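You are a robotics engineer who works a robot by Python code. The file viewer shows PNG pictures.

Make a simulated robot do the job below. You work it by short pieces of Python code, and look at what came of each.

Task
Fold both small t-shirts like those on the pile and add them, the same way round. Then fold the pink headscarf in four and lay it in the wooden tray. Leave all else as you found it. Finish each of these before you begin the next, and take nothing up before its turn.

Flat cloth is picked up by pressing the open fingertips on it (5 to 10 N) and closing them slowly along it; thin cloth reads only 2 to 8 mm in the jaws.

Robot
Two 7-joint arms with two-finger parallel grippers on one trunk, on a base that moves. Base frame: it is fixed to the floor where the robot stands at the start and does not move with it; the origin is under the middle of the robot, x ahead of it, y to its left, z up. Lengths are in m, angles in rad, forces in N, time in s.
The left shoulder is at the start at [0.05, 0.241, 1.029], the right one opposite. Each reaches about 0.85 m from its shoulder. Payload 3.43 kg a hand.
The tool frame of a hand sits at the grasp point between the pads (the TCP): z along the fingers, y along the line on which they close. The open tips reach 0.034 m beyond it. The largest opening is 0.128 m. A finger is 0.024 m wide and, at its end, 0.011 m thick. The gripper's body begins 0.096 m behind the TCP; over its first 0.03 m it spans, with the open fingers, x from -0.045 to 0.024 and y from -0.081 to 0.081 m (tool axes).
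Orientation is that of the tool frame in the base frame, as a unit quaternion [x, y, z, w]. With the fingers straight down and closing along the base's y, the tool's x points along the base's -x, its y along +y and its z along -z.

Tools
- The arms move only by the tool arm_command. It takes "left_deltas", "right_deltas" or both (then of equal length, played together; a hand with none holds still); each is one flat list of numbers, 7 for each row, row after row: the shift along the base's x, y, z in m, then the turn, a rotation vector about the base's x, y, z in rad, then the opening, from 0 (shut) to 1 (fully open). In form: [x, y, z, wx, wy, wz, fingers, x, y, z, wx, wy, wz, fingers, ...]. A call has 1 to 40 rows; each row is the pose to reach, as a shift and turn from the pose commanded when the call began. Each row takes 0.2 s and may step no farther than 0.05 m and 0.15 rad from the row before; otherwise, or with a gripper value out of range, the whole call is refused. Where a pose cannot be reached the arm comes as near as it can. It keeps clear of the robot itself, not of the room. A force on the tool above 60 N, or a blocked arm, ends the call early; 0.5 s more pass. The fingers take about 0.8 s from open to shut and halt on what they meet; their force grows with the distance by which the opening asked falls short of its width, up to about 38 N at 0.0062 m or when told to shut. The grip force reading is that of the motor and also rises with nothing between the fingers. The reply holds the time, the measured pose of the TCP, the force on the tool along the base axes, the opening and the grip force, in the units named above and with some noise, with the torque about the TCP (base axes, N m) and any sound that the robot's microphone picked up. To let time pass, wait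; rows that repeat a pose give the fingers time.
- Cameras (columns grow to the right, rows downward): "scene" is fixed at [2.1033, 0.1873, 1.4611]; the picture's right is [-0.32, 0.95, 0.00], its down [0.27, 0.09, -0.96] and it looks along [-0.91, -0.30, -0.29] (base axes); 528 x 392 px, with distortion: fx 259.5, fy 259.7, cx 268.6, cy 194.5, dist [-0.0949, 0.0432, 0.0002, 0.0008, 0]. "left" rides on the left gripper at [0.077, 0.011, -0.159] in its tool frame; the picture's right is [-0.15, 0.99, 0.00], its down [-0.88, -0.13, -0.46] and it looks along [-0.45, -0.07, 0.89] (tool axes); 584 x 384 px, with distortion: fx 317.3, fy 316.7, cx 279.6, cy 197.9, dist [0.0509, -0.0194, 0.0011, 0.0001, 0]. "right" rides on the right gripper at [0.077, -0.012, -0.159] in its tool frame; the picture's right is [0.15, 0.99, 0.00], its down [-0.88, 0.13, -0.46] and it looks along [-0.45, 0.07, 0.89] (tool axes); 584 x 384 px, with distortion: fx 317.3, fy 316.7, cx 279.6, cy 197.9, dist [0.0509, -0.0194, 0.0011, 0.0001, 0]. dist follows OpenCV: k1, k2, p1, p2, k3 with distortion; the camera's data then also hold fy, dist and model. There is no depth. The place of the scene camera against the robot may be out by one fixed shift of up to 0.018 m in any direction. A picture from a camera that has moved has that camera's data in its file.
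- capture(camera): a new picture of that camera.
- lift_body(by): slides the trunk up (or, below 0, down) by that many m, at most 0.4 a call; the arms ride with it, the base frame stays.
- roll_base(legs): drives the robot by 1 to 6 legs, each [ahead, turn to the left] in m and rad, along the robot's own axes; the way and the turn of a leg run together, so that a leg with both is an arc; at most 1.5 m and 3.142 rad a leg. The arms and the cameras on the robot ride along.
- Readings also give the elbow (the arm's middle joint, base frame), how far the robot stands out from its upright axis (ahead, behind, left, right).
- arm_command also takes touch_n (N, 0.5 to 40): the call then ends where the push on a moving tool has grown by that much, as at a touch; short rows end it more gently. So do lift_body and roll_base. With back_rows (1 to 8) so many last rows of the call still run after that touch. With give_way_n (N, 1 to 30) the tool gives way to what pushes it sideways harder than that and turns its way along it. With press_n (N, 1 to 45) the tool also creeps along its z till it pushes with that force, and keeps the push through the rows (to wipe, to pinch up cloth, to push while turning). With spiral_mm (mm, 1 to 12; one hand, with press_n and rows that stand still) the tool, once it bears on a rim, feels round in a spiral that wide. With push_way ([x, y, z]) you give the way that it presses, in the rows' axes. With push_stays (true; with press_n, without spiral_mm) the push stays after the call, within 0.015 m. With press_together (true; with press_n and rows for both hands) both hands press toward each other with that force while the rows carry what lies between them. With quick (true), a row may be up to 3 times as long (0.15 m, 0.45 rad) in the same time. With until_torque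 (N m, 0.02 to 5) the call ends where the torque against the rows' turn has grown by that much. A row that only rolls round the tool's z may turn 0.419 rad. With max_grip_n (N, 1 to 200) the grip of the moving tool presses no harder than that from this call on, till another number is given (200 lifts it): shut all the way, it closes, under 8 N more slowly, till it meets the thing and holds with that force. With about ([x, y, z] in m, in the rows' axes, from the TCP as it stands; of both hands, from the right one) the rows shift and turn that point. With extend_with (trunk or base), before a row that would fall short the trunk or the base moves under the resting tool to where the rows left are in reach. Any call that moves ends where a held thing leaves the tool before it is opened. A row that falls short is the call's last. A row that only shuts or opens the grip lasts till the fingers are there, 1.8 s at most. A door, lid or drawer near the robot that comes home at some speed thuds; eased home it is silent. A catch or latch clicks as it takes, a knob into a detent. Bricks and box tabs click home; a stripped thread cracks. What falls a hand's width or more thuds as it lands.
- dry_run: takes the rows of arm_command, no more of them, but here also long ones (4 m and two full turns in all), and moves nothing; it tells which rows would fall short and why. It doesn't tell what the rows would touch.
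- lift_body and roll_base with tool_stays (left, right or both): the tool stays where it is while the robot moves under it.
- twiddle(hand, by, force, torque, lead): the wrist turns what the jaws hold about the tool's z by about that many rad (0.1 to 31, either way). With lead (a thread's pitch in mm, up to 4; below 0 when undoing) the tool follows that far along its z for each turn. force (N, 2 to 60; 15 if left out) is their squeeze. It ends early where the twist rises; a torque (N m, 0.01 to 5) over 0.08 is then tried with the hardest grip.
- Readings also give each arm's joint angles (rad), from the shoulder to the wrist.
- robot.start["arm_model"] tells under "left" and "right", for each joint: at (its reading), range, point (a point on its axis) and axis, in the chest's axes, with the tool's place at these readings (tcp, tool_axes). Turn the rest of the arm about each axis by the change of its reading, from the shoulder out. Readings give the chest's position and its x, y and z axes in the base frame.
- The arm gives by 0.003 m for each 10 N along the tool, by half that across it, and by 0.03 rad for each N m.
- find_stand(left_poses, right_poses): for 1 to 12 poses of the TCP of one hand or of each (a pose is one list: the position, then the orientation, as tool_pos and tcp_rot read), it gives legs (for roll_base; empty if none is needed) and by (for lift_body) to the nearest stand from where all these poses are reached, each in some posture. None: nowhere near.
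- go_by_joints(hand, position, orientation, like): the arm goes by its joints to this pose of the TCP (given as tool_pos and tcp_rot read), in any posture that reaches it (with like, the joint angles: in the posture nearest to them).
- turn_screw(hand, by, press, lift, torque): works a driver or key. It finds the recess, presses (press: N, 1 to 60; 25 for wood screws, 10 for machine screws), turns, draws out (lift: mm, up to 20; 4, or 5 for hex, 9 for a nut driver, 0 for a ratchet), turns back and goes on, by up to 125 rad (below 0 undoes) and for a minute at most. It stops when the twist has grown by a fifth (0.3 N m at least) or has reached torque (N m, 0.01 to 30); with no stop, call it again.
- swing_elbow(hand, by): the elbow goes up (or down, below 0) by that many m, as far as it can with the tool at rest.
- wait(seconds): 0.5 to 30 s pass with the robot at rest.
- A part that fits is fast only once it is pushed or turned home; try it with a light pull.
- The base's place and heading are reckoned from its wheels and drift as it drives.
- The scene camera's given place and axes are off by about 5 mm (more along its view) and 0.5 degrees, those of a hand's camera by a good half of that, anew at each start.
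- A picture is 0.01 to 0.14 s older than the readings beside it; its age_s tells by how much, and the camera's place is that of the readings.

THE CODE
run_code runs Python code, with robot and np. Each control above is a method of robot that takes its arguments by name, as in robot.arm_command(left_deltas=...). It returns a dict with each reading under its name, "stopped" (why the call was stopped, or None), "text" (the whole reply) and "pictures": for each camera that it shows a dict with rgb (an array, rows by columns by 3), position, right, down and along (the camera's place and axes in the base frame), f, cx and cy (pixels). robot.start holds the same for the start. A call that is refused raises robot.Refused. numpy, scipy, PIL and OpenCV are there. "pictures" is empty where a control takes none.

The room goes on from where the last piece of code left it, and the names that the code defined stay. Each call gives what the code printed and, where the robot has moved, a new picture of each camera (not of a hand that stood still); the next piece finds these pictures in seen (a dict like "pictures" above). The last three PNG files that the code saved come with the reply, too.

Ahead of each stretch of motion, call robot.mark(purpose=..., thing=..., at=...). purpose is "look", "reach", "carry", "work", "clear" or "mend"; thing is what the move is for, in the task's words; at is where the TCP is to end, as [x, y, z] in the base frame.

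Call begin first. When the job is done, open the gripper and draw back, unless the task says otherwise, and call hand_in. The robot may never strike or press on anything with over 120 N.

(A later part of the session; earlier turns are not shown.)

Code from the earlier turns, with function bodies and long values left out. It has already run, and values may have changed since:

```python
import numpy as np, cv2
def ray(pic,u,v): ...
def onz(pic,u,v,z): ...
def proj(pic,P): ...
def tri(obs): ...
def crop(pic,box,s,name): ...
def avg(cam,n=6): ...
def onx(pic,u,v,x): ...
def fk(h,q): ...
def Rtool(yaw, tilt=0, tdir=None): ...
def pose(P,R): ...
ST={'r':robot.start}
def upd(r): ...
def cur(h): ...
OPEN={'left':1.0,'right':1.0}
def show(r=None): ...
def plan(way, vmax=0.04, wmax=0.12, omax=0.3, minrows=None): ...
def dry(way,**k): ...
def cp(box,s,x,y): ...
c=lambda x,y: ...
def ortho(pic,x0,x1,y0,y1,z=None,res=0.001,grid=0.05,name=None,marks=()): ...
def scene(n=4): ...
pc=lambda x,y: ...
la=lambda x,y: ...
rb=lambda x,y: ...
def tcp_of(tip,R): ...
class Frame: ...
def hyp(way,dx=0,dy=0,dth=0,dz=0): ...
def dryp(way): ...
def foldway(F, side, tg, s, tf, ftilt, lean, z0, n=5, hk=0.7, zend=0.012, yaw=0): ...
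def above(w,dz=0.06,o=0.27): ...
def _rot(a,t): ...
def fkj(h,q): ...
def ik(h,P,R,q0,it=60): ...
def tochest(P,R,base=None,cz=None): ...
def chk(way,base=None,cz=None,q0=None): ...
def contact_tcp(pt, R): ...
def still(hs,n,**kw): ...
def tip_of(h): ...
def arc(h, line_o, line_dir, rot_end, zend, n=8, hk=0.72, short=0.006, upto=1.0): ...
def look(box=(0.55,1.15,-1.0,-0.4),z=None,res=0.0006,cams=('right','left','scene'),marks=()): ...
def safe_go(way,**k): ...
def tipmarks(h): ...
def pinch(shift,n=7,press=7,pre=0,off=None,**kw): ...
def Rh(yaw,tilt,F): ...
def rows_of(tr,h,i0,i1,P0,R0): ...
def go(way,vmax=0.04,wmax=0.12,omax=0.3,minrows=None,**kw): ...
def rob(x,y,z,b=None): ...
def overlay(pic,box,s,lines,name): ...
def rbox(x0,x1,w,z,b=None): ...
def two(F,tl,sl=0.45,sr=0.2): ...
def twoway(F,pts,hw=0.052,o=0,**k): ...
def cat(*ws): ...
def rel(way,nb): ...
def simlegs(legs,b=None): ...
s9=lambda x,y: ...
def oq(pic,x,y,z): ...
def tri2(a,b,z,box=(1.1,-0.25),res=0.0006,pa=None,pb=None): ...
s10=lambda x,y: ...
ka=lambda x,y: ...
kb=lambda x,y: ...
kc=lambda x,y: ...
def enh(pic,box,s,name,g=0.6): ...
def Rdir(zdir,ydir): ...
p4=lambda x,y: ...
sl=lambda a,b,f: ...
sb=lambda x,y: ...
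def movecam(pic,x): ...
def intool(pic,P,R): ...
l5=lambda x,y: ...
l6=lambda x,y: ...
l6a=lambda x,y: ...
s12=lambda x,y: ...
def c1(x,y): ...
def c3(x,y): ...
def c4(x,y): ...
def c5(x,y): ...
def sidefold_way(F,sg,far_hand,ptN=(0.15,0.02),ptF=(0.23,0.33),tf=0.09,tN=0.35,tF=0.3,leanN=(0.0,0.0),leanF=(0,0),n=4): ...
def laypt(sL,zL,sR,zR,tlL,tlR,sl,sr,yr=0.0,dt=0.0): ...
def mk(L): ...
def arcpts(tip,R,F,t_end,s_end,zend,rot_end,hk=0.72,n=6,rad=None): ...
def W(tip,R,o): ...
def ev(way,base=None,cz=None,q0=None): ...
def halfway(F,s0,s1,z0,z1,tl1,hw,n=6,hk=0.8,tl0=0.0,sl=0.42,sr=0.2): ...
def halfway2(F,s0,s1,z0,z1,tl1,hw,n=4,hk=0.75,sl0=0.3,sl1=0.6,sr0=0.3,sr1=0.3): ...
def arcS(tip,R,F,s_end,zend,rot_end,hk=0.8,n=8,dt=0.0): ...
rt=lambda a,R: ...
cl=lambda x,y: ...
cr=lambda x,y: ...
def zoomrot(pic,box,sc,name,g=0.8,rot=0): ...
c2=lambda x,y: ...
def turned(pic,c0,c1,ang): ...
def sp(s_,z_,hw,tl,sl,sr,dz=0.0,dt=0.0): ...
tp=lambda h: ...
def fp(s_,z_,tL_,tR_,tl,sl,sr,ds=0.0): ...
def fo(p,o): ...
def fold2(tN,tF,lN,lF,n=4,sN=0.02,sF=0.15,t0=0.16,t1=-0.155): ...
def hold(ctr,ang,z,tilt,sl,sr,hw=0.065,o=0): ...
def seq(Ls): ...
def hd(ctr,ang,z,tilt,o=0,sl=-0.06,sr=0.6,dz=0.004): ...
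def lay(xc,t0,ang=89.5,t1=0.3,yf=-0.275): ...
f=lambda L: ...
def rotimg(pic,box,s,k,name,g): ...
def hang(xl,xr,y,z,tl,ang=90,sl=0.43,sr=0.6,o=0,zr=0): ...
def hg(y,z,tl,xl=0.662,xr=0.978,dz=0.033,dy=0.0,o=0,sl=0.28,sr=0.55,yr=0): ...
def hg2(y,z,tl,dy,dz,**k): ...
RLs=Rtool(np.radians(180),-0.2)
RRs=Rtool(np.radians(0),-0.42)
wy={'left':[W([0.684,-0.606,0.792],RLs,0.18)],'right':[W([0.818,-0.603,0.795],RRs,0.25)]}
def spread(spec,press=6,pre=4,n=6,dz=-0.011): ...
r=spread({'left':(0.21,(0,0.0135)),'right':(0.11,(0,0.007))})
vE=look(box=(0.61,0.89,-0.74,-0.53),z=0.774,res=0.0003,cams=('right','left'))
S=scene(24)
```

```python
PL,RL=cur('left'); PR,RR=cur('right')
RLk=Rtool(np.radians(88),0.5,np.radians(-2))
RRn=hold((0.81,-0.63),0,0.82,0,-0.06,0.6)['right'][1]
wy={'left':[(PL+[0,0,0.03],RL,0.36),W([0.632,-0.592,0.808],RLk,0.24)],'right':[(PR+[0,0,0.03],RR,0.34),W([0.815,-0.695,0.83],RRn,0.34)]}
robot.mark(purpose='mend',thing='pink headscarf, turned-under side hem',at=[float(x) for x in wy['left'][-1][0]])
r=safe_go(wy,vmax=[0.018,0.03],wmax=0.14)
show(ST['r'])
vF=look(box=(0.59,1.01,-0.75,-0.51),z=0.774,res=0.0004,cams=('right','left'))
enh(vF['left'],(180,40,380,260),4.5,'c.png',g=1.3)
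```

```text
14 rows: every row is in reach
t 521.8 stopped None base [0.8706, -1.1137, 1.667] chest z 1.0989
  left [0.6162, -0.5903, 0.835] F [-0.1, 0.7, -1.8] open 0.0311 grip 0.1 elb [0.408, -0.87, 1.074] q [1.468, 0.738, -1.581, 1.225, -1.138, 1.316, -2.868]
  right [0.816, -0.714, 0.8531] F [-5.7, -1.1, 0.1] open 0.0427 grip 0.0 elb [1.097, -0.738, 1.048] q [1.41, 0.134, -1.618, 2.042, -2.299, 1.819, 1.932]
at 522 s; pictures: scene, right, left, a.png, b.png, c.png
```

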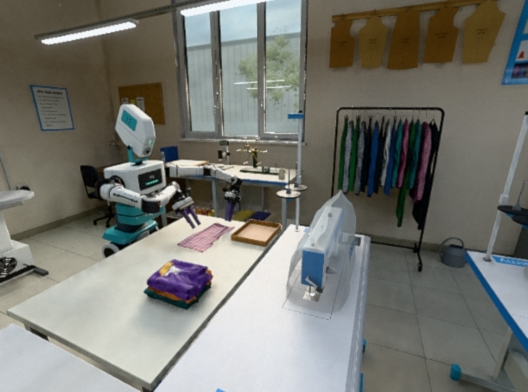

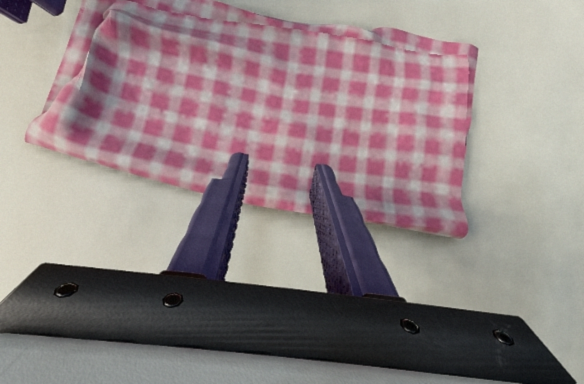

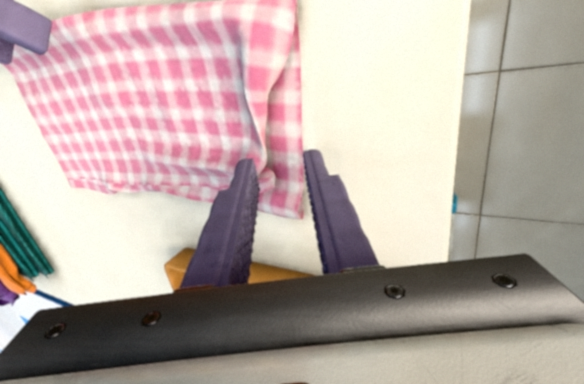

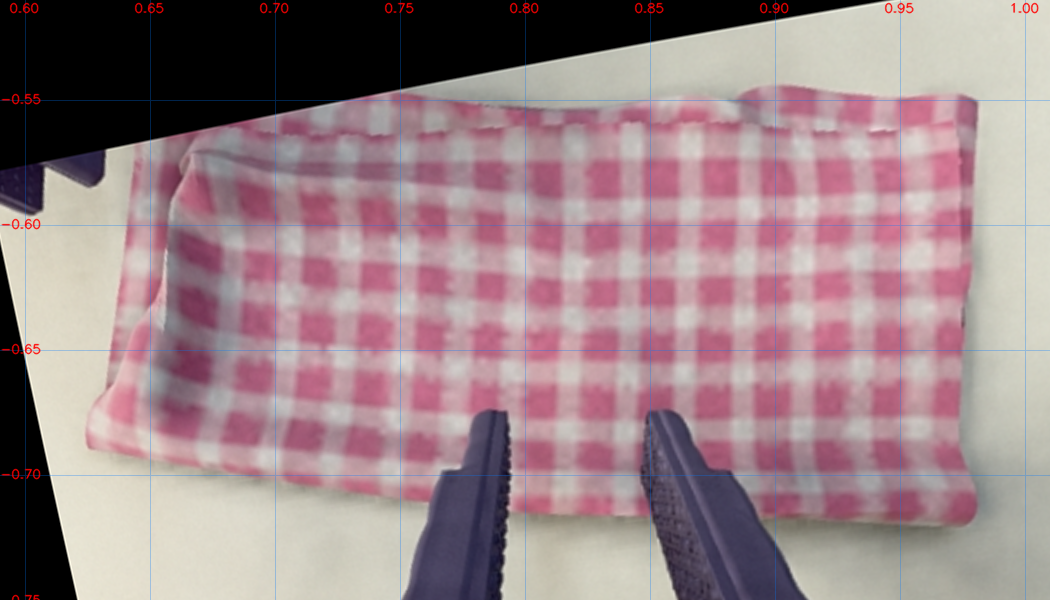

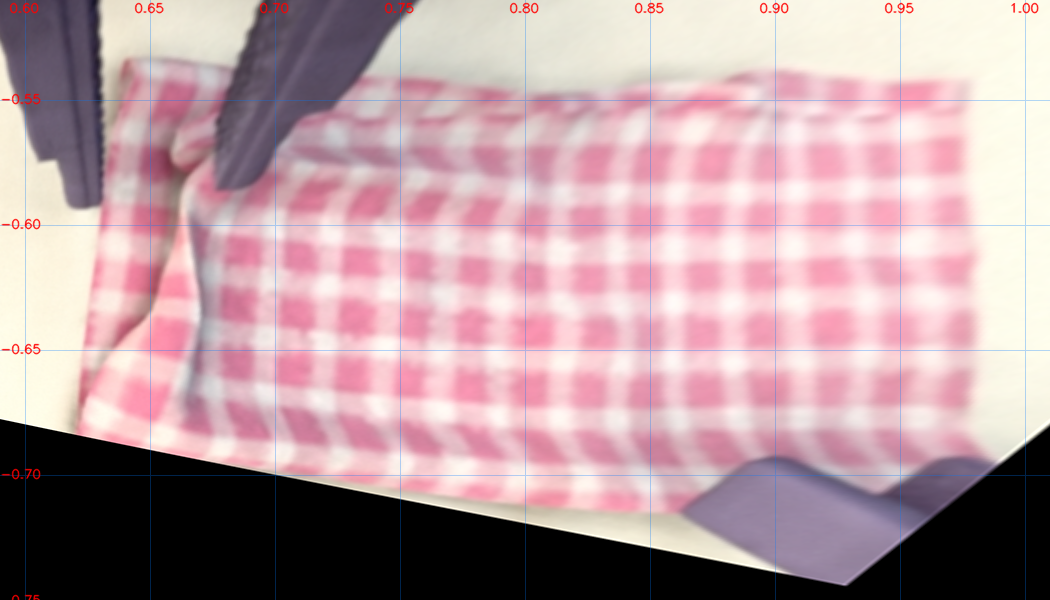

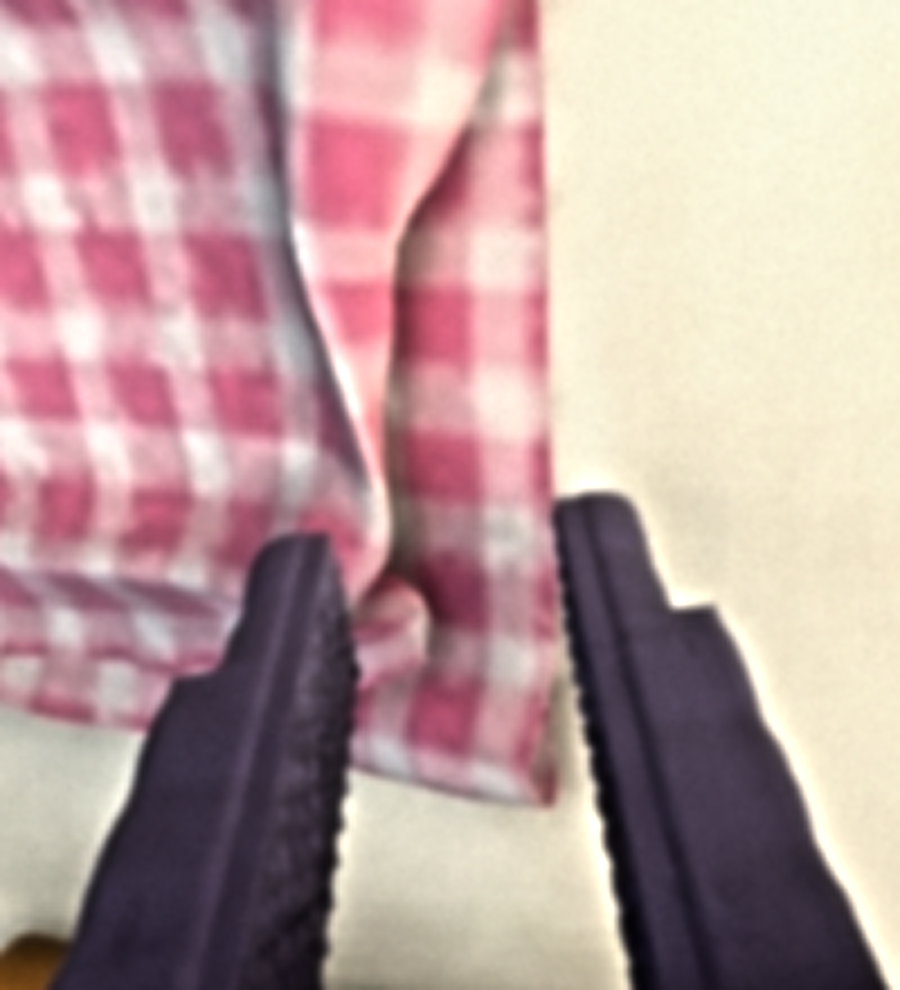

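```python
RLk=Rtool(np.radians(88),0.45,np.radians(-2))
wy={'left':[W([0.650,-0.596,0.792],RLk,0.2),W([0.660,-0.596,0.7848],RLk,0.2),W([0.680,-0.596,0.7848],RLk,0.2),W([0.670,-0.596,0.7795],RLk,0.0),W([0.670,-0.596,0.7795],RLk,0.0)]}
robot.mark(purpose='mend',thing='pink headscarf, turned-under side hem',at=[float(x) for x in wy['left'][-1][0]])
r=safe_go(wy,vmax=0.01,omax=0.05,minrows=[2,1.5,2,4,2])
show(ST['r']); print(tip_of('left'))
vF=look(box=(0.60,0.80,-0.72,-0.52),z=0.774,res=0.00025,cams=('right','left'))
enh(vF['left'],(180,40,380,260),4.5,'b.png',g=1.3)
```

```text
12 rows: every row is in reach
t 524.3 stopped None base [0.8707, -1.1137, 1.667] chest z 1.1002
  left [0.6553, -0.5957, 0.812] F [0.7, 0.6, 2.5] open 0.0024 grip 37.7 elb [0.42, -0.859, 1.071] q [1.459, 0.686, -1.634, 1.304, -1.199, 1.218, -2.756]
  right [0.8161, -0.714, 0.8532] F [-5.9, -1.3, -0.4] open 0.0427 grip 0.0 elb [1.097, -0.738, 1.049] q [1.407, 0.136, -1.62, 2.039, -2.3, 1.815, 1.929]
[ 0.6702 -0.5961  0.7814]
at 524 s; pictures: scene, left, a.png, b.png
```

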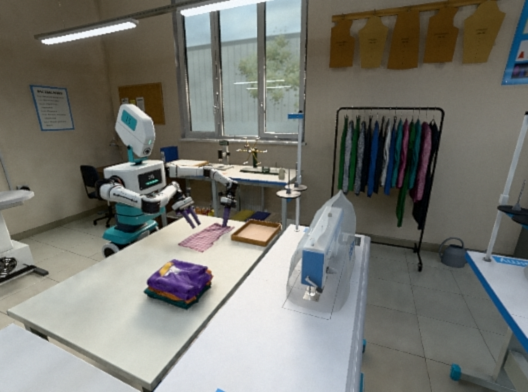

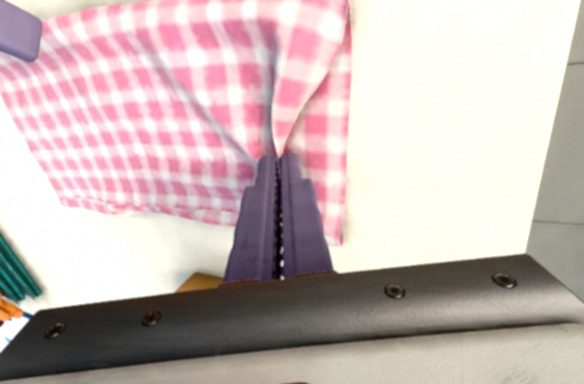

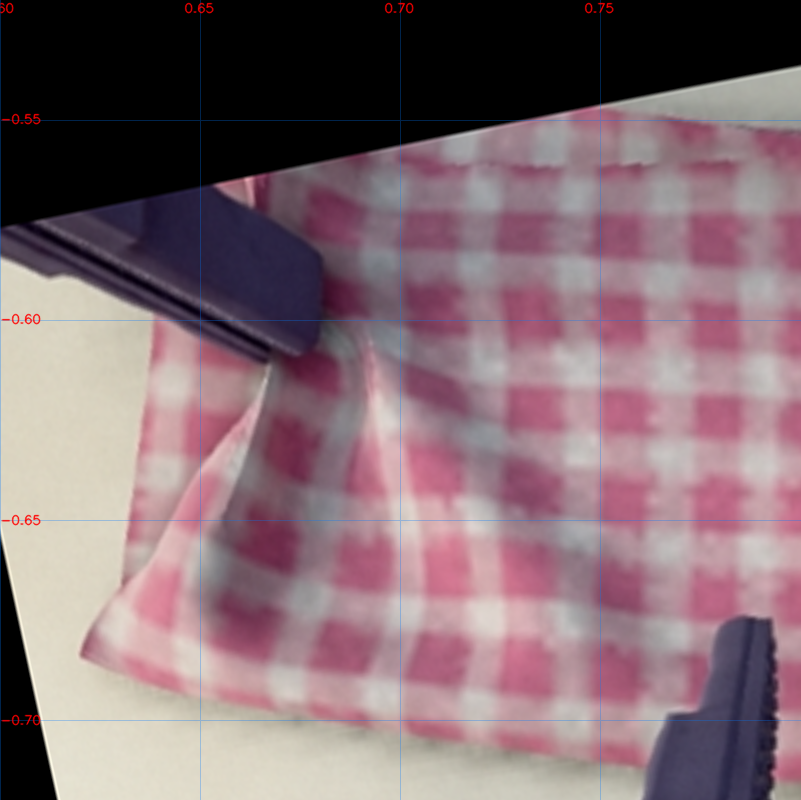

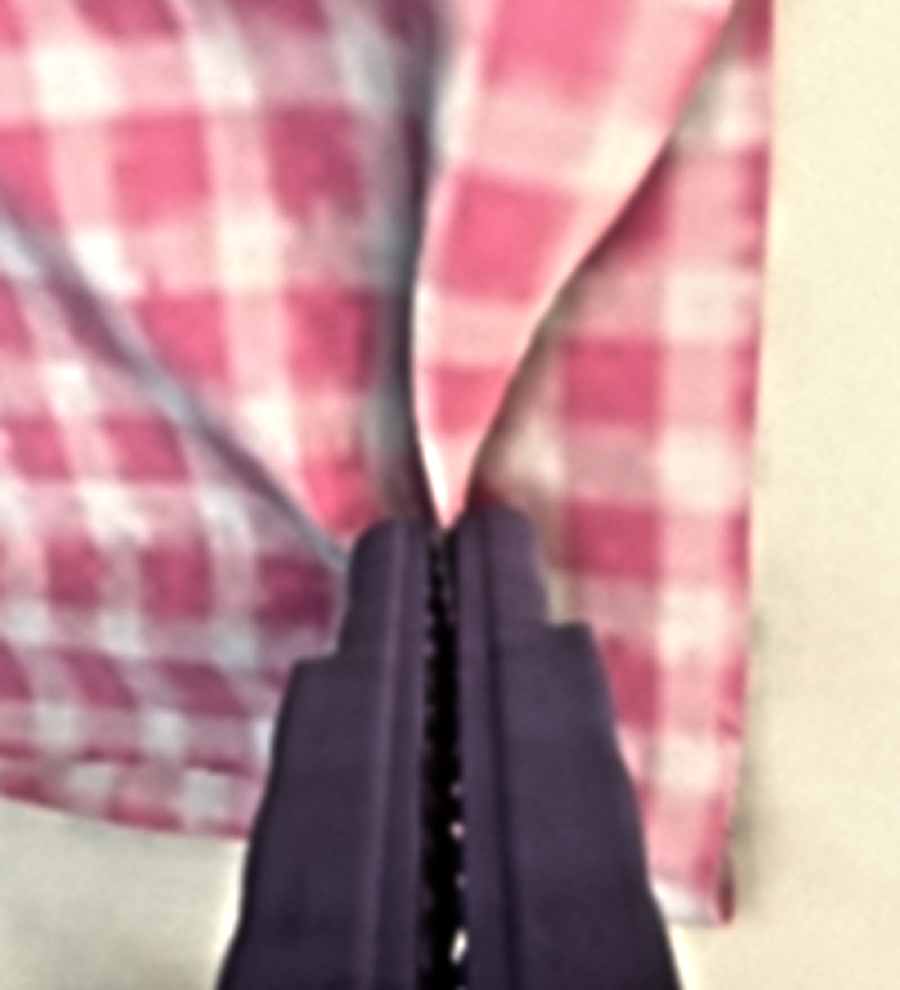

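```python
def Rk(yaw,tl): return Rtool(np.radians(yaw),tl,np.radians(yaw-90))
PR,RR=cur('right')
wy={'left':[W([0.678,-0.603,0.806],Rk(86,0.3),0),W([0.70,-0.625,0.815],Rk(76,0.0),0),W([0.722,-0.65,0.795],Rk(66,-0.3),0)],
    'right':[(PR+[0.05,0,0.01],RR,0.34),(PR+[0.10,0,0.02],RR,0.34),(PR+[0.13,0,0.02],RR,0.34)]}
robot.mark(purpose='mend',thing='pink headscarf, turned-under side hem',at=[float(x) for x in wy['left'][-1][0]])
r=safe_go(wy,vmax=0.025,wmax=0.11)
show(ST['r']); print(tip_of('left'))
vF=look(box=(0.60,0.85,-0.74,-0.52),z=0.774,res=0.00025,cams=('right','left'))
```

```text
9 rows: every row is in reach
t 526.6 stopped None base [0.8706, -1.1137, 1.667] chest z 1.0981
  left [0.7301, -0.6545, 0.8259] F [-0.8, 0.1, 1.7] open 0.0021 grip 37.7 elb [0.53, -0.798, 1.137] q [1.721, 0.276, -1.902, 1.648, -1.653, 1.496, -2.288]
  right [0.9455, -0.714, 0.8734] F [-2.7, 0.0, -0.1] open 0.0427 grip 0.1 elb [1.234, -0.762, 1.096] q [1.571, 0.59, -1.695, 2.412, -2.224, 1.693, 1.909]
[ 0.7209 -0.6503  0.7934]
at 527 s; pictures: scene, right, left, a.png, b.png
```

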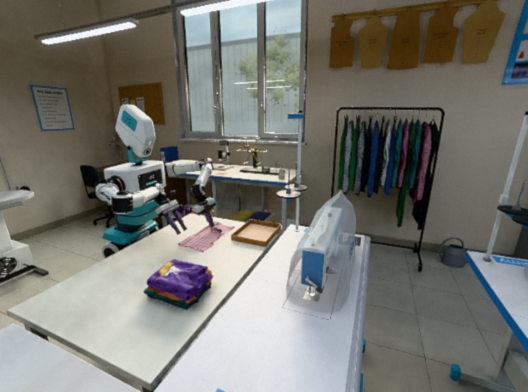

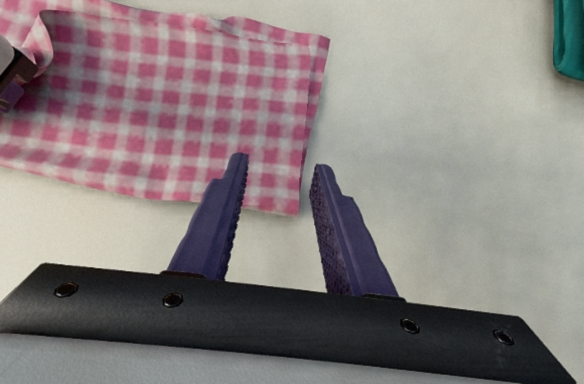

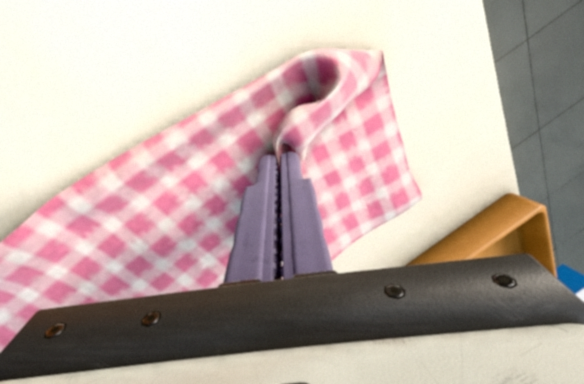

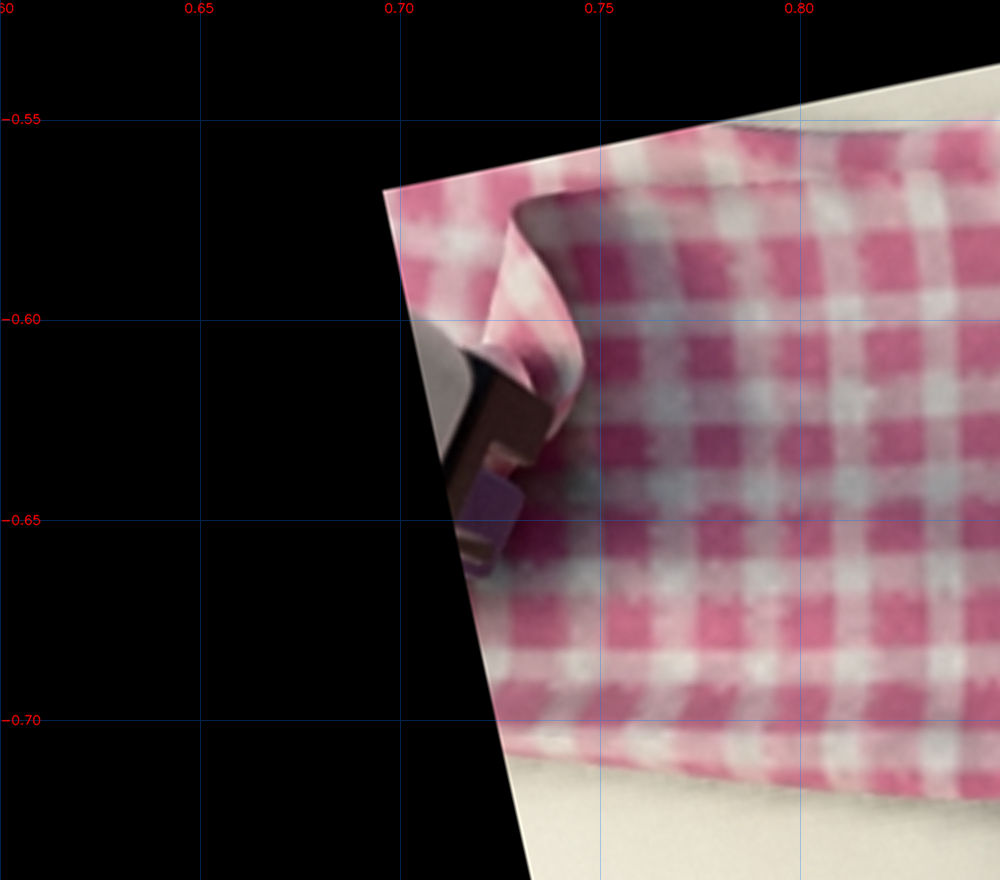

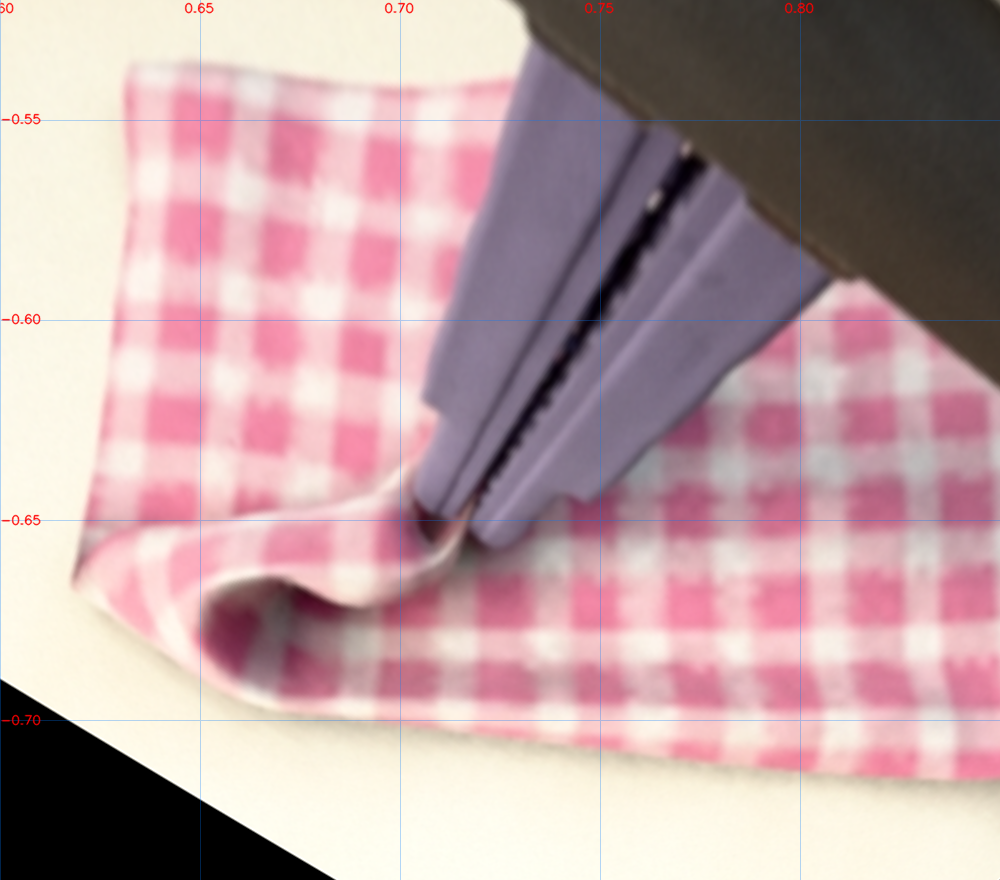

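```python
wy={'left':[W([0.731,-0.662,0.788],Rk(58,-0.4),0),W([0.742,-0.672,0.790],Rk(58,-0.4),0.14),W([0.760,-0.688,0.798],Rk(58,-0.35),0.2),W([0.745,-0.68,0.845],Rk(85,-0.1),0.22)]}
robot.mark(purpose='mend',thing='pink headscarf, turned-under side hem',at=[float(x) for x in wy['left'][-1][0]])
r=safe_go(wy,vmax=0.016,wmax=0.12,omax=0.06)
show(ST['r']); print(tip_of('left'))
vF=look(box=(0.60,0.85,-0.74,-0.52),z=0.778,res=0.00025,cams=('right','left'))
S=scene(24); enh(S,(165,205,245,260),13,'c.png',g=0.9)
```

```text
10 rows: every row is in reach
t 529.2 stopped None base [0.8706, -1.1137, 1.667] chest z 1.0989
  left [0.7498, -0.68, 0.8792] F [0.5, 1.0, -0.4] open 0.0273 grip 0.1 elb [0.504, -0.81, 1.152] q [1.761, 0.367, -1.759, 1.686, -1.449, 1.525, -2.032]
  right [0.9457, -0.7141, 0.8733] F [-2.4, 0.0, 0.1] open 0.0427 grip 0.1 elb [1.233, -0.761, 1.096] q [1.569, 0.588, -1.698, 2.41, -2.227, 1.693, 1.911]
[ 0.7463 -0.6798  0.8454]
at 529 s; pictures: scene, left, a.png, b.png, c.png
```

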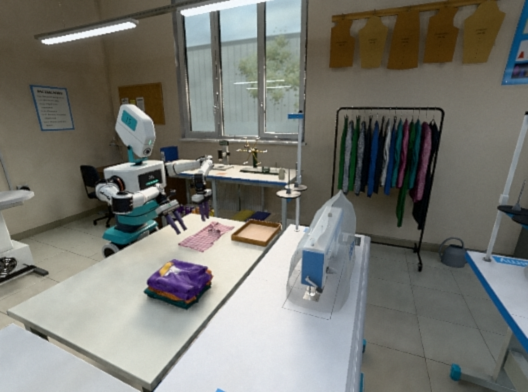

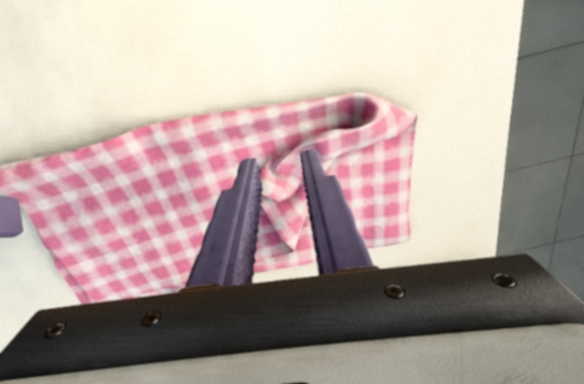

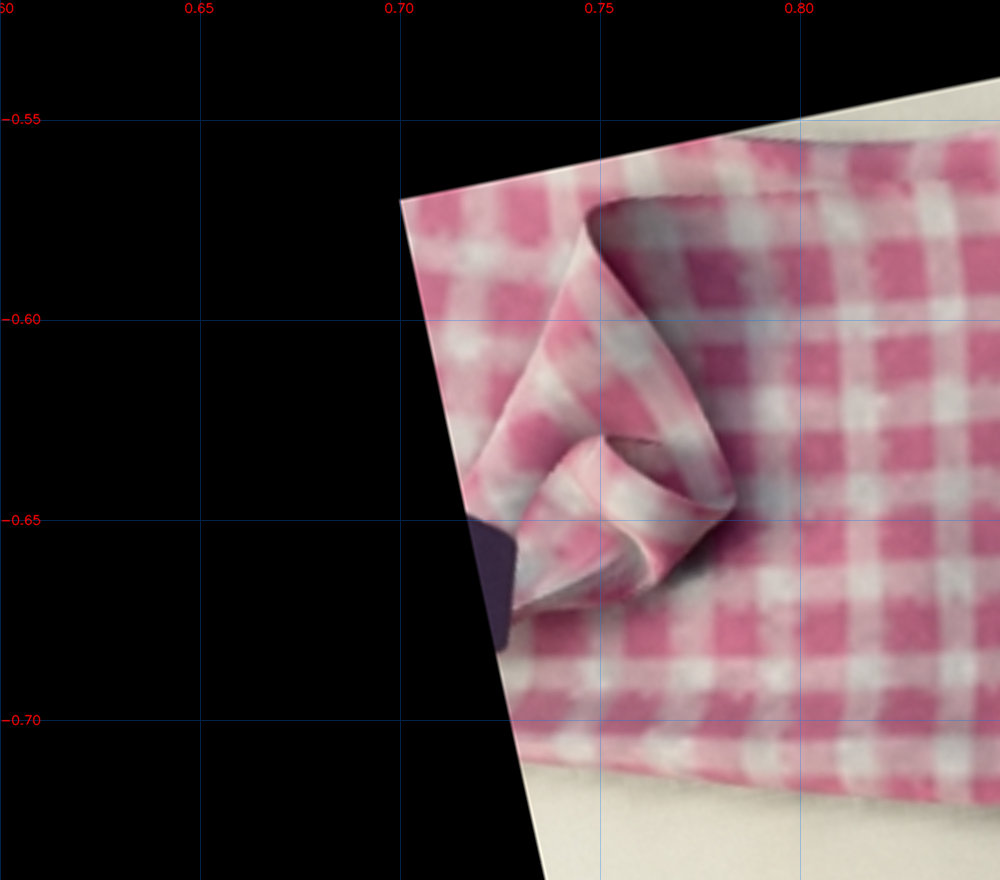

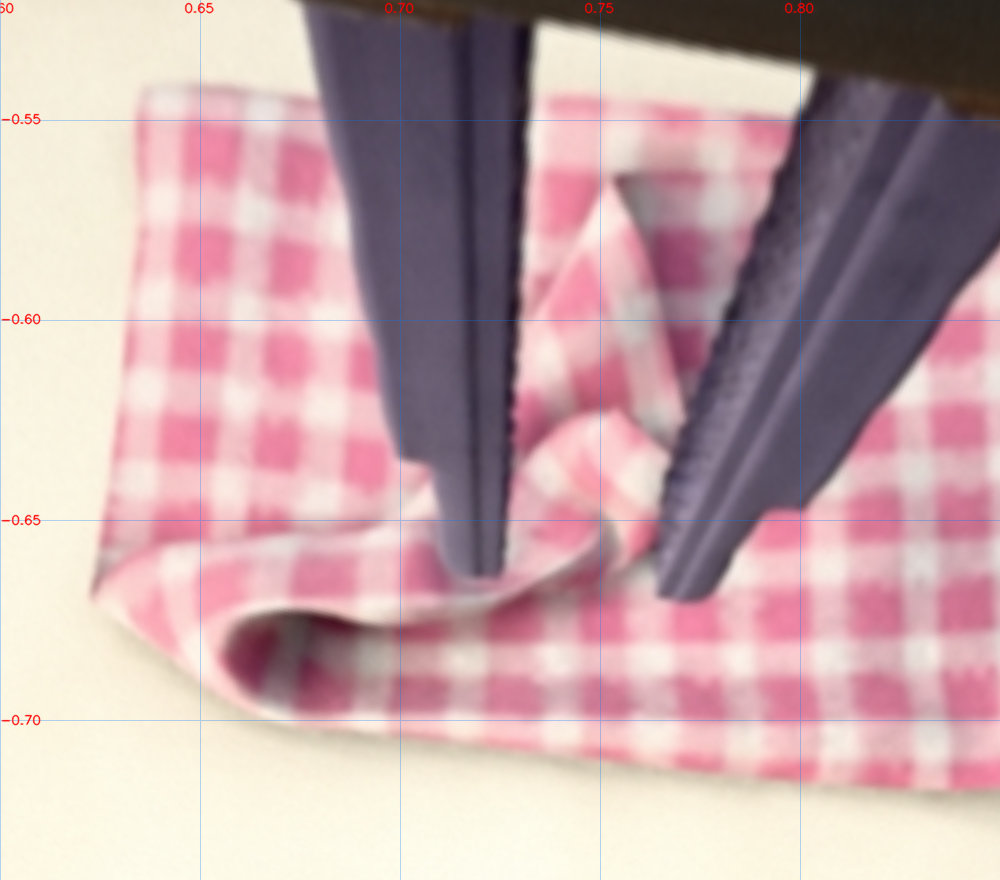

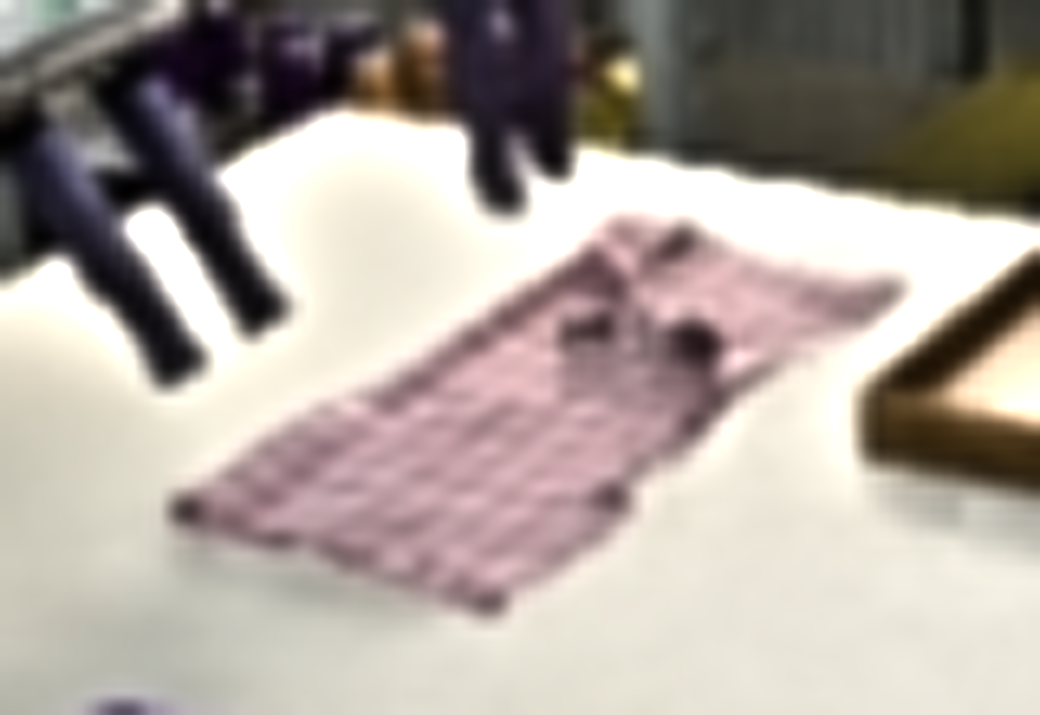

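```python
l=avg('left',8); rr=avg('right',8)
enh(l,(245,140,335,260),9,'a.png',g=1.4)
enh(rr,(0,10,110,120),9,'b.png',g=0.9)
print(l['position'],rr['position'])
def pix(pic,x,y,z=0.778): return proj(pic,[x,y,z])[0]
print('tip',tri([(l,*pix(l,0.7545,-0.622)),(rr,*pix(rr,0.751,-0.629))]))
print('fold',tri([(l,*pix(l,0.7535,-0.564)),(rr,*pix(rr,0.7465,-0.573))]))
print('row1 crest',tri([(l,*pix(l,0.7565,-0.661)),(rr,*pix(rr,0.763,-0.666))]))
for yaw in (45,55,220):
    print(yaw); chk({'left':[W([0.74,-0.63,0.83],Rk((85+yaw)/2,0.2),0.2),W([0.75,-0.63,0.785],Rk(yaw,0.45),0.2),W([0.65,-0.56,0.785],Rk(yaw+42,0.4),0.2)]})
```

```text
[ 0.7475 -0.7569  1.0395] [ 0.9352 -0.7391  1.0488]
tip (array([ 0.7546, -0.6289,  0.7852]), [array([-1.2, -2.9]), array([-0.9, -3.8])])
fold (array([ 0.7536, -0.5771,  0.7906]), [array([-1.2, -3.1]), array([-1.4, -4.5])])
row1 crest (array([ 0.7571, -0.6611,  0.7702]), [array([-1.2, -2.9]), array([-0.5, -3.4])])
45
0  l e=0.000 mg=0.28(j7) q=[ 1.6  0.5 -1.6  1.4 -1.4  1.5 -2.7]
1  l e=0.088 mg=0.00(j7) q=[ 1.2  0.3 -1.2  1.1 -1.5  1.7 -3. ]
2  l e=0.000 mg=0.18(j7) q=[ 1.2  0.5 -1.1  1.1 -1.6  1.5 -2.8]
55
0  l e=0.000 mg=0.37(j7) q=[ 1.6  0.5 -1.7  1.5 -1.3  1.4 -2.6]
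1  l e=0.030 mg=0.00(j7) q=[ 1.2  0.4 -1.2  1.2 -1.5  1.7 -3. ]
2  l e=0.000 mg=0.40(j7) q=[ 1.2  0.6 -1.1  1.2 -1.6  1.5 -2.6]
220
0  l e=0.000 mg=0.75(j6) q=[ 1.7  0.5 -1.8  1.8 -1.6  1.3 -0.9]
1  l e=0.000 mg=0.50(j6) q=[ 1.7  0.2 -1.9  1.7 -1.9  1.5  0.6]
2  l e=0.000 mg=0.41(j6) q=[ 1.6  0.2 -1.8  1.2 -1.7  1.6  0.7]
at 529 s; pictures: a.png, b.png
```

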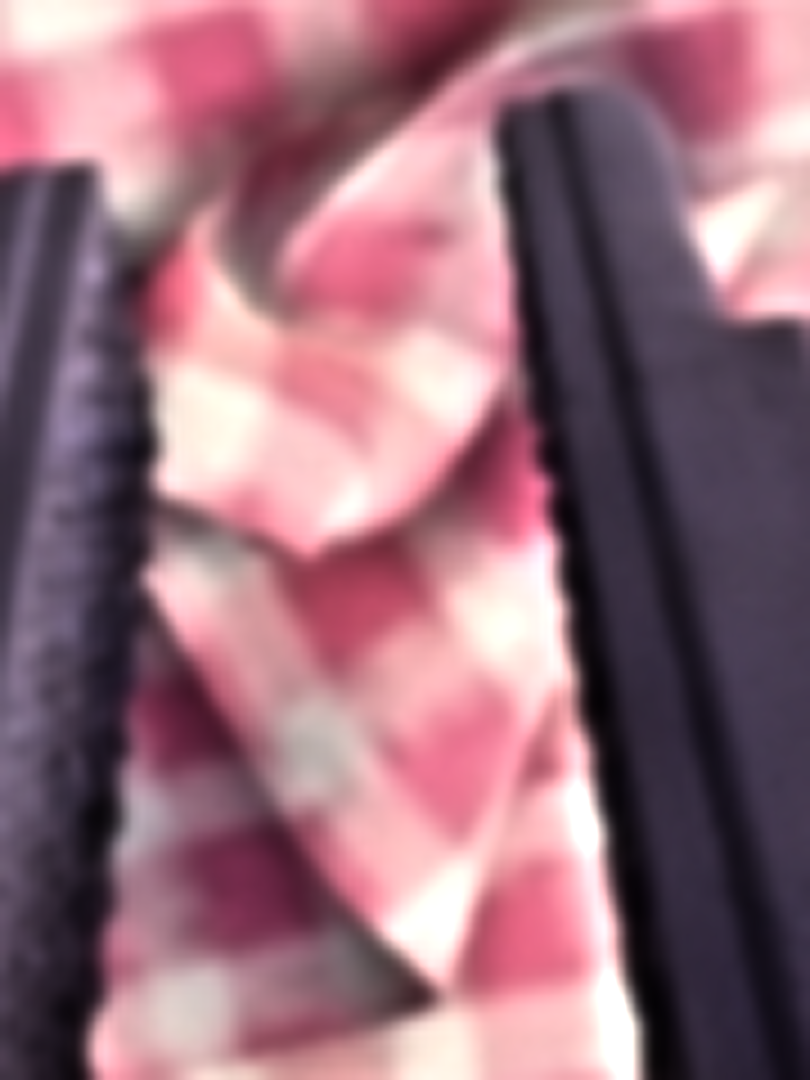

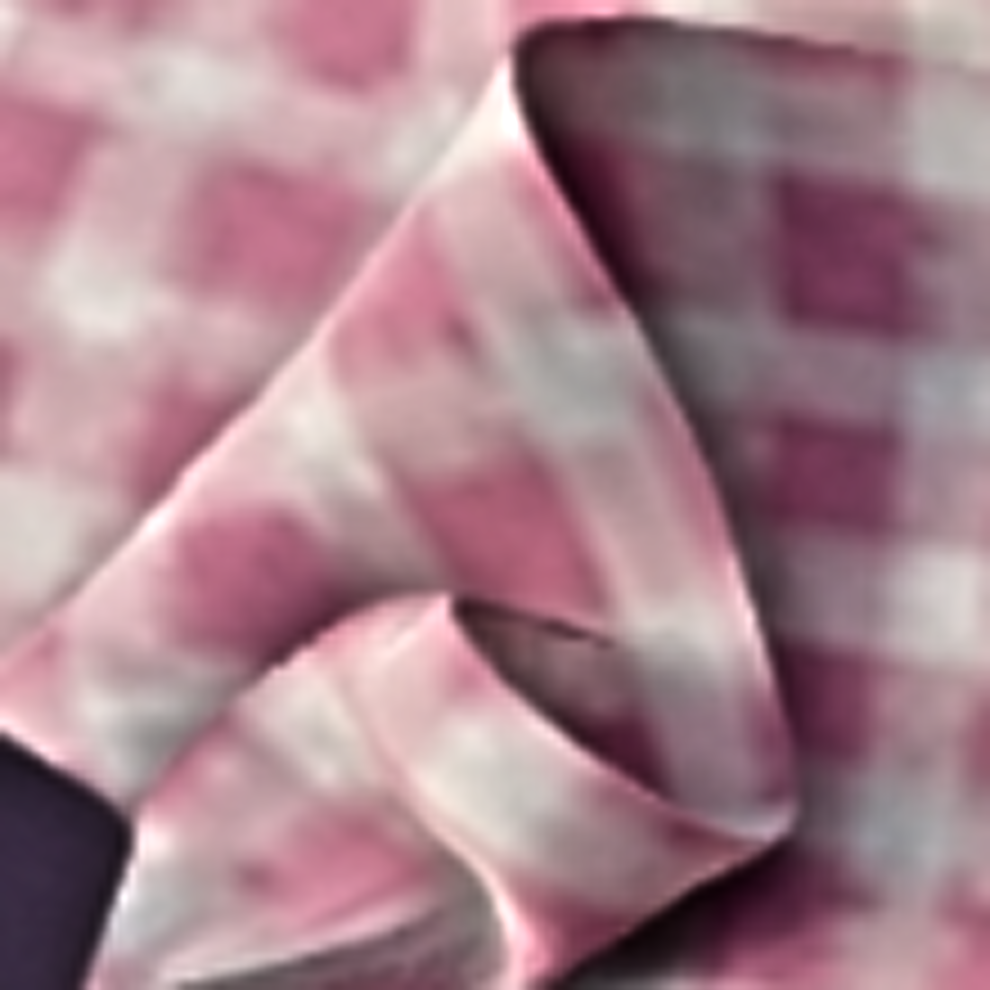

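```python
Rp=Rk(215,-0.10)
wy={'left':[W([0.746,-0.64,0.835],Rk(150,-0.1),0.1),W([0.7465,-0.610,0.808],Rp,0.0)]}
robot.mark(purpose='mend',thing='pink headscarf, curled corner',at=[float(x) for x in wy['left'][-1][0]])
r=safe_go(wy,vmax=0.02,wmax=0.143)
show(ST['r']); print(tip_of('left'))
vG=look(box=(0.68,0.85,-0.73,-0.55),z=0.785,res=0.0002,cams=('right','left'))
print(vG['left']['position'])
```

```text
16 rows: every row is in reach
t 532.9 stopped None base [0.8706, -1.1137, 1.667] chest z 1.0997
  left [0.7433, -0.6068, 0.8414] F [0.6, 0.9, 0.0] open 0.0 grip 29.5 elb [0.523, -0.799, 1.129] q [1.686, 0.3, -1.841, 1.269, -1.29, 1.393, -0.136]
  right [0.9455, -0.714, 0.8734] F [-2.4, -0.1, 0.2] open 0.0427 grip 0.0 elb [1.233, -0.761, 1.096] q [1.567, 0.588, -1.7, 2.41, -2.229, 1.693, 1.913]
[ 0.7453 -0.6096  0.8076]
[ 0.8032 -0.5585  1.0017]
at 533 s; pictures: scene, left, a.png, b.png
```

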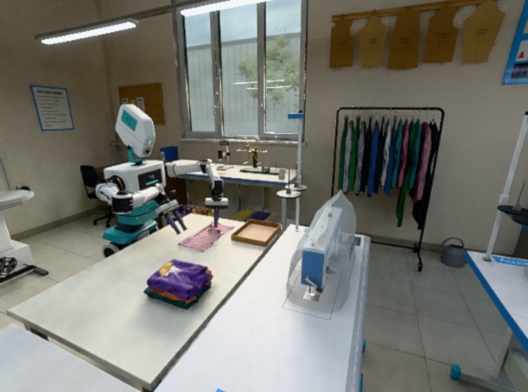

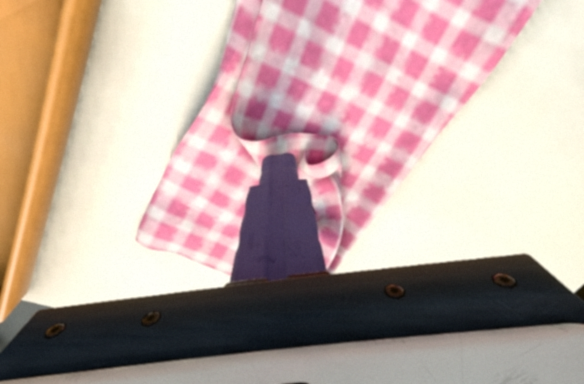

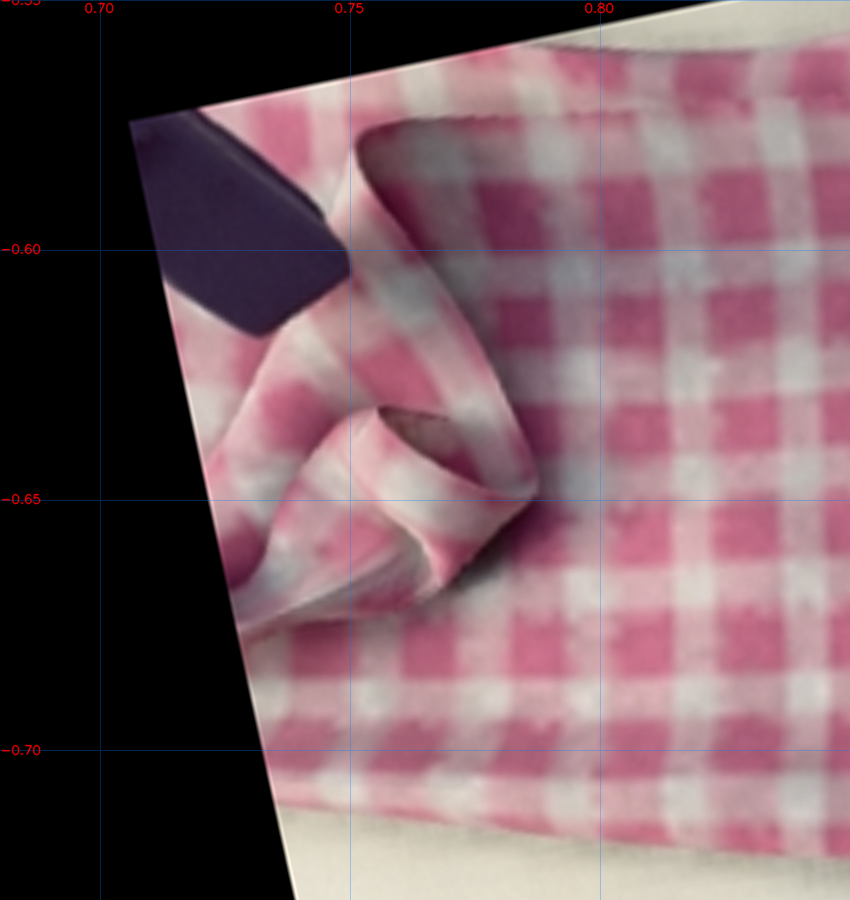

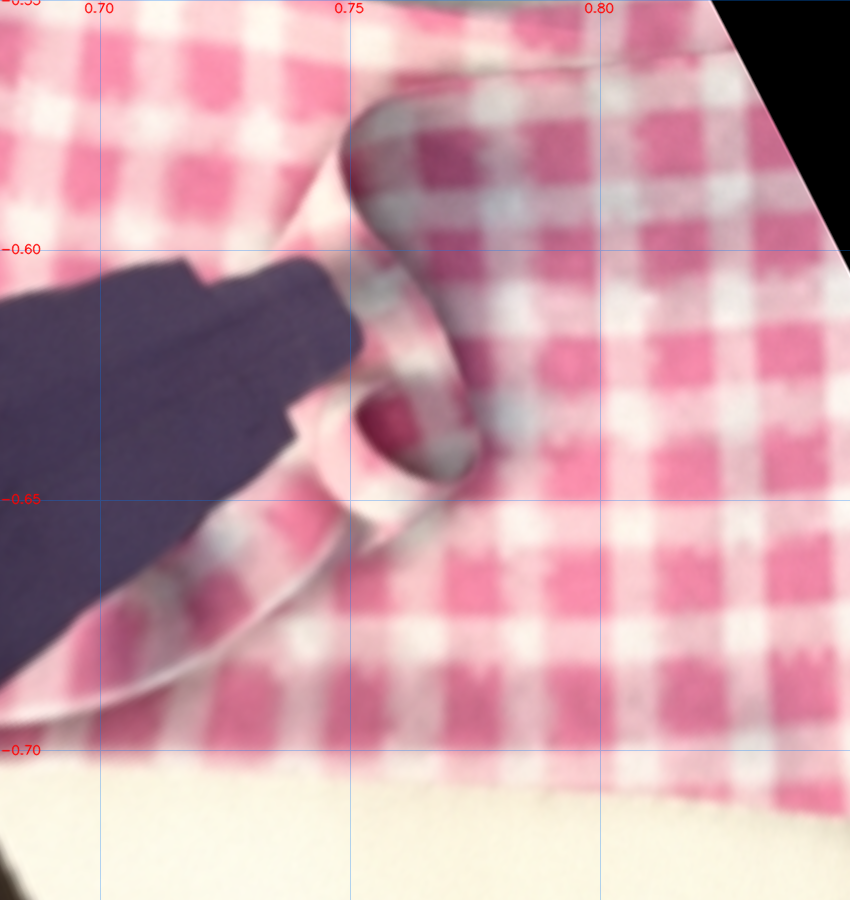

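```python
r=go({'left':[W([0.7485,-0.609,0.787],Rp,0.0)]},vmax=0.012)
P0,R0=cur('left'); tp0=tip_of('left'); u_=np.array([np.cos(np.radians(-55)),np.sin(np.radians(-55)),0])
Rt0=Rp
rows=[0,0,-0.008,0,0,0,0.0]*3
n=9
for i in range(1,n+2):
    f=min(1,i/n); fs=min(1,max(0,(i-0.7)/n))
    Ri=Rk(215,-0.10+0.055*fs); tipi=np.array([0.7485,-0.609,0.787-0.008])+u_*0.045*fs+[0,0,0.0015*fs]
    d=tcp_of(tipi,Ri)-tcp_of([0.7485,-0.609,0.787],Rp)
    rows+=list(d)+list((Ri*Rp.inv()).as_rotvec())+[0.70*f]
robot.mark(purpose='mend',thing='pink headscarf, iron out the curl',at=[float(x) for x in P0+u_*0.045+[0,0,-0.01]])
r=upd(robot.arm_command(left_deltas=[float(x) for x in rows],press_n=6,push_way=[0,0,-1])); OPEN['left']=0.70
show(r); print(tip_of('left'))
vG=look(box=(0.66,0.88,-0.75,-0.53),z=0.778,res=0.00025,cams=('right','left'))
```

```text
t 537.1 stopped None base [0.8707, -1.1137, 1.667] chest z 1.0997
  left [0.7748, -0.6442, 0.8078] F [-1.1, 0.8, 4.6] open 0.0892 grip 0.0 elb [0.527, -0.797, 1.123] q [1.669, 0.286, -1.888, 1.473, -1.408, 1.285, 0.082]
  right [0.9456, -0.7143, 0.8736] F [-2.9, 0.3, 0.4] open 0.0427 grip 0.0 elb [1.233, -0.761, 1.096] q [1.567, 0.586, -1.7, 2.41, -2.229, 1.693, 1.913]
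[ 0.7756 -0.6451  0.7738]
at 537 s; pictures: scene, left, a.png, b.png
```

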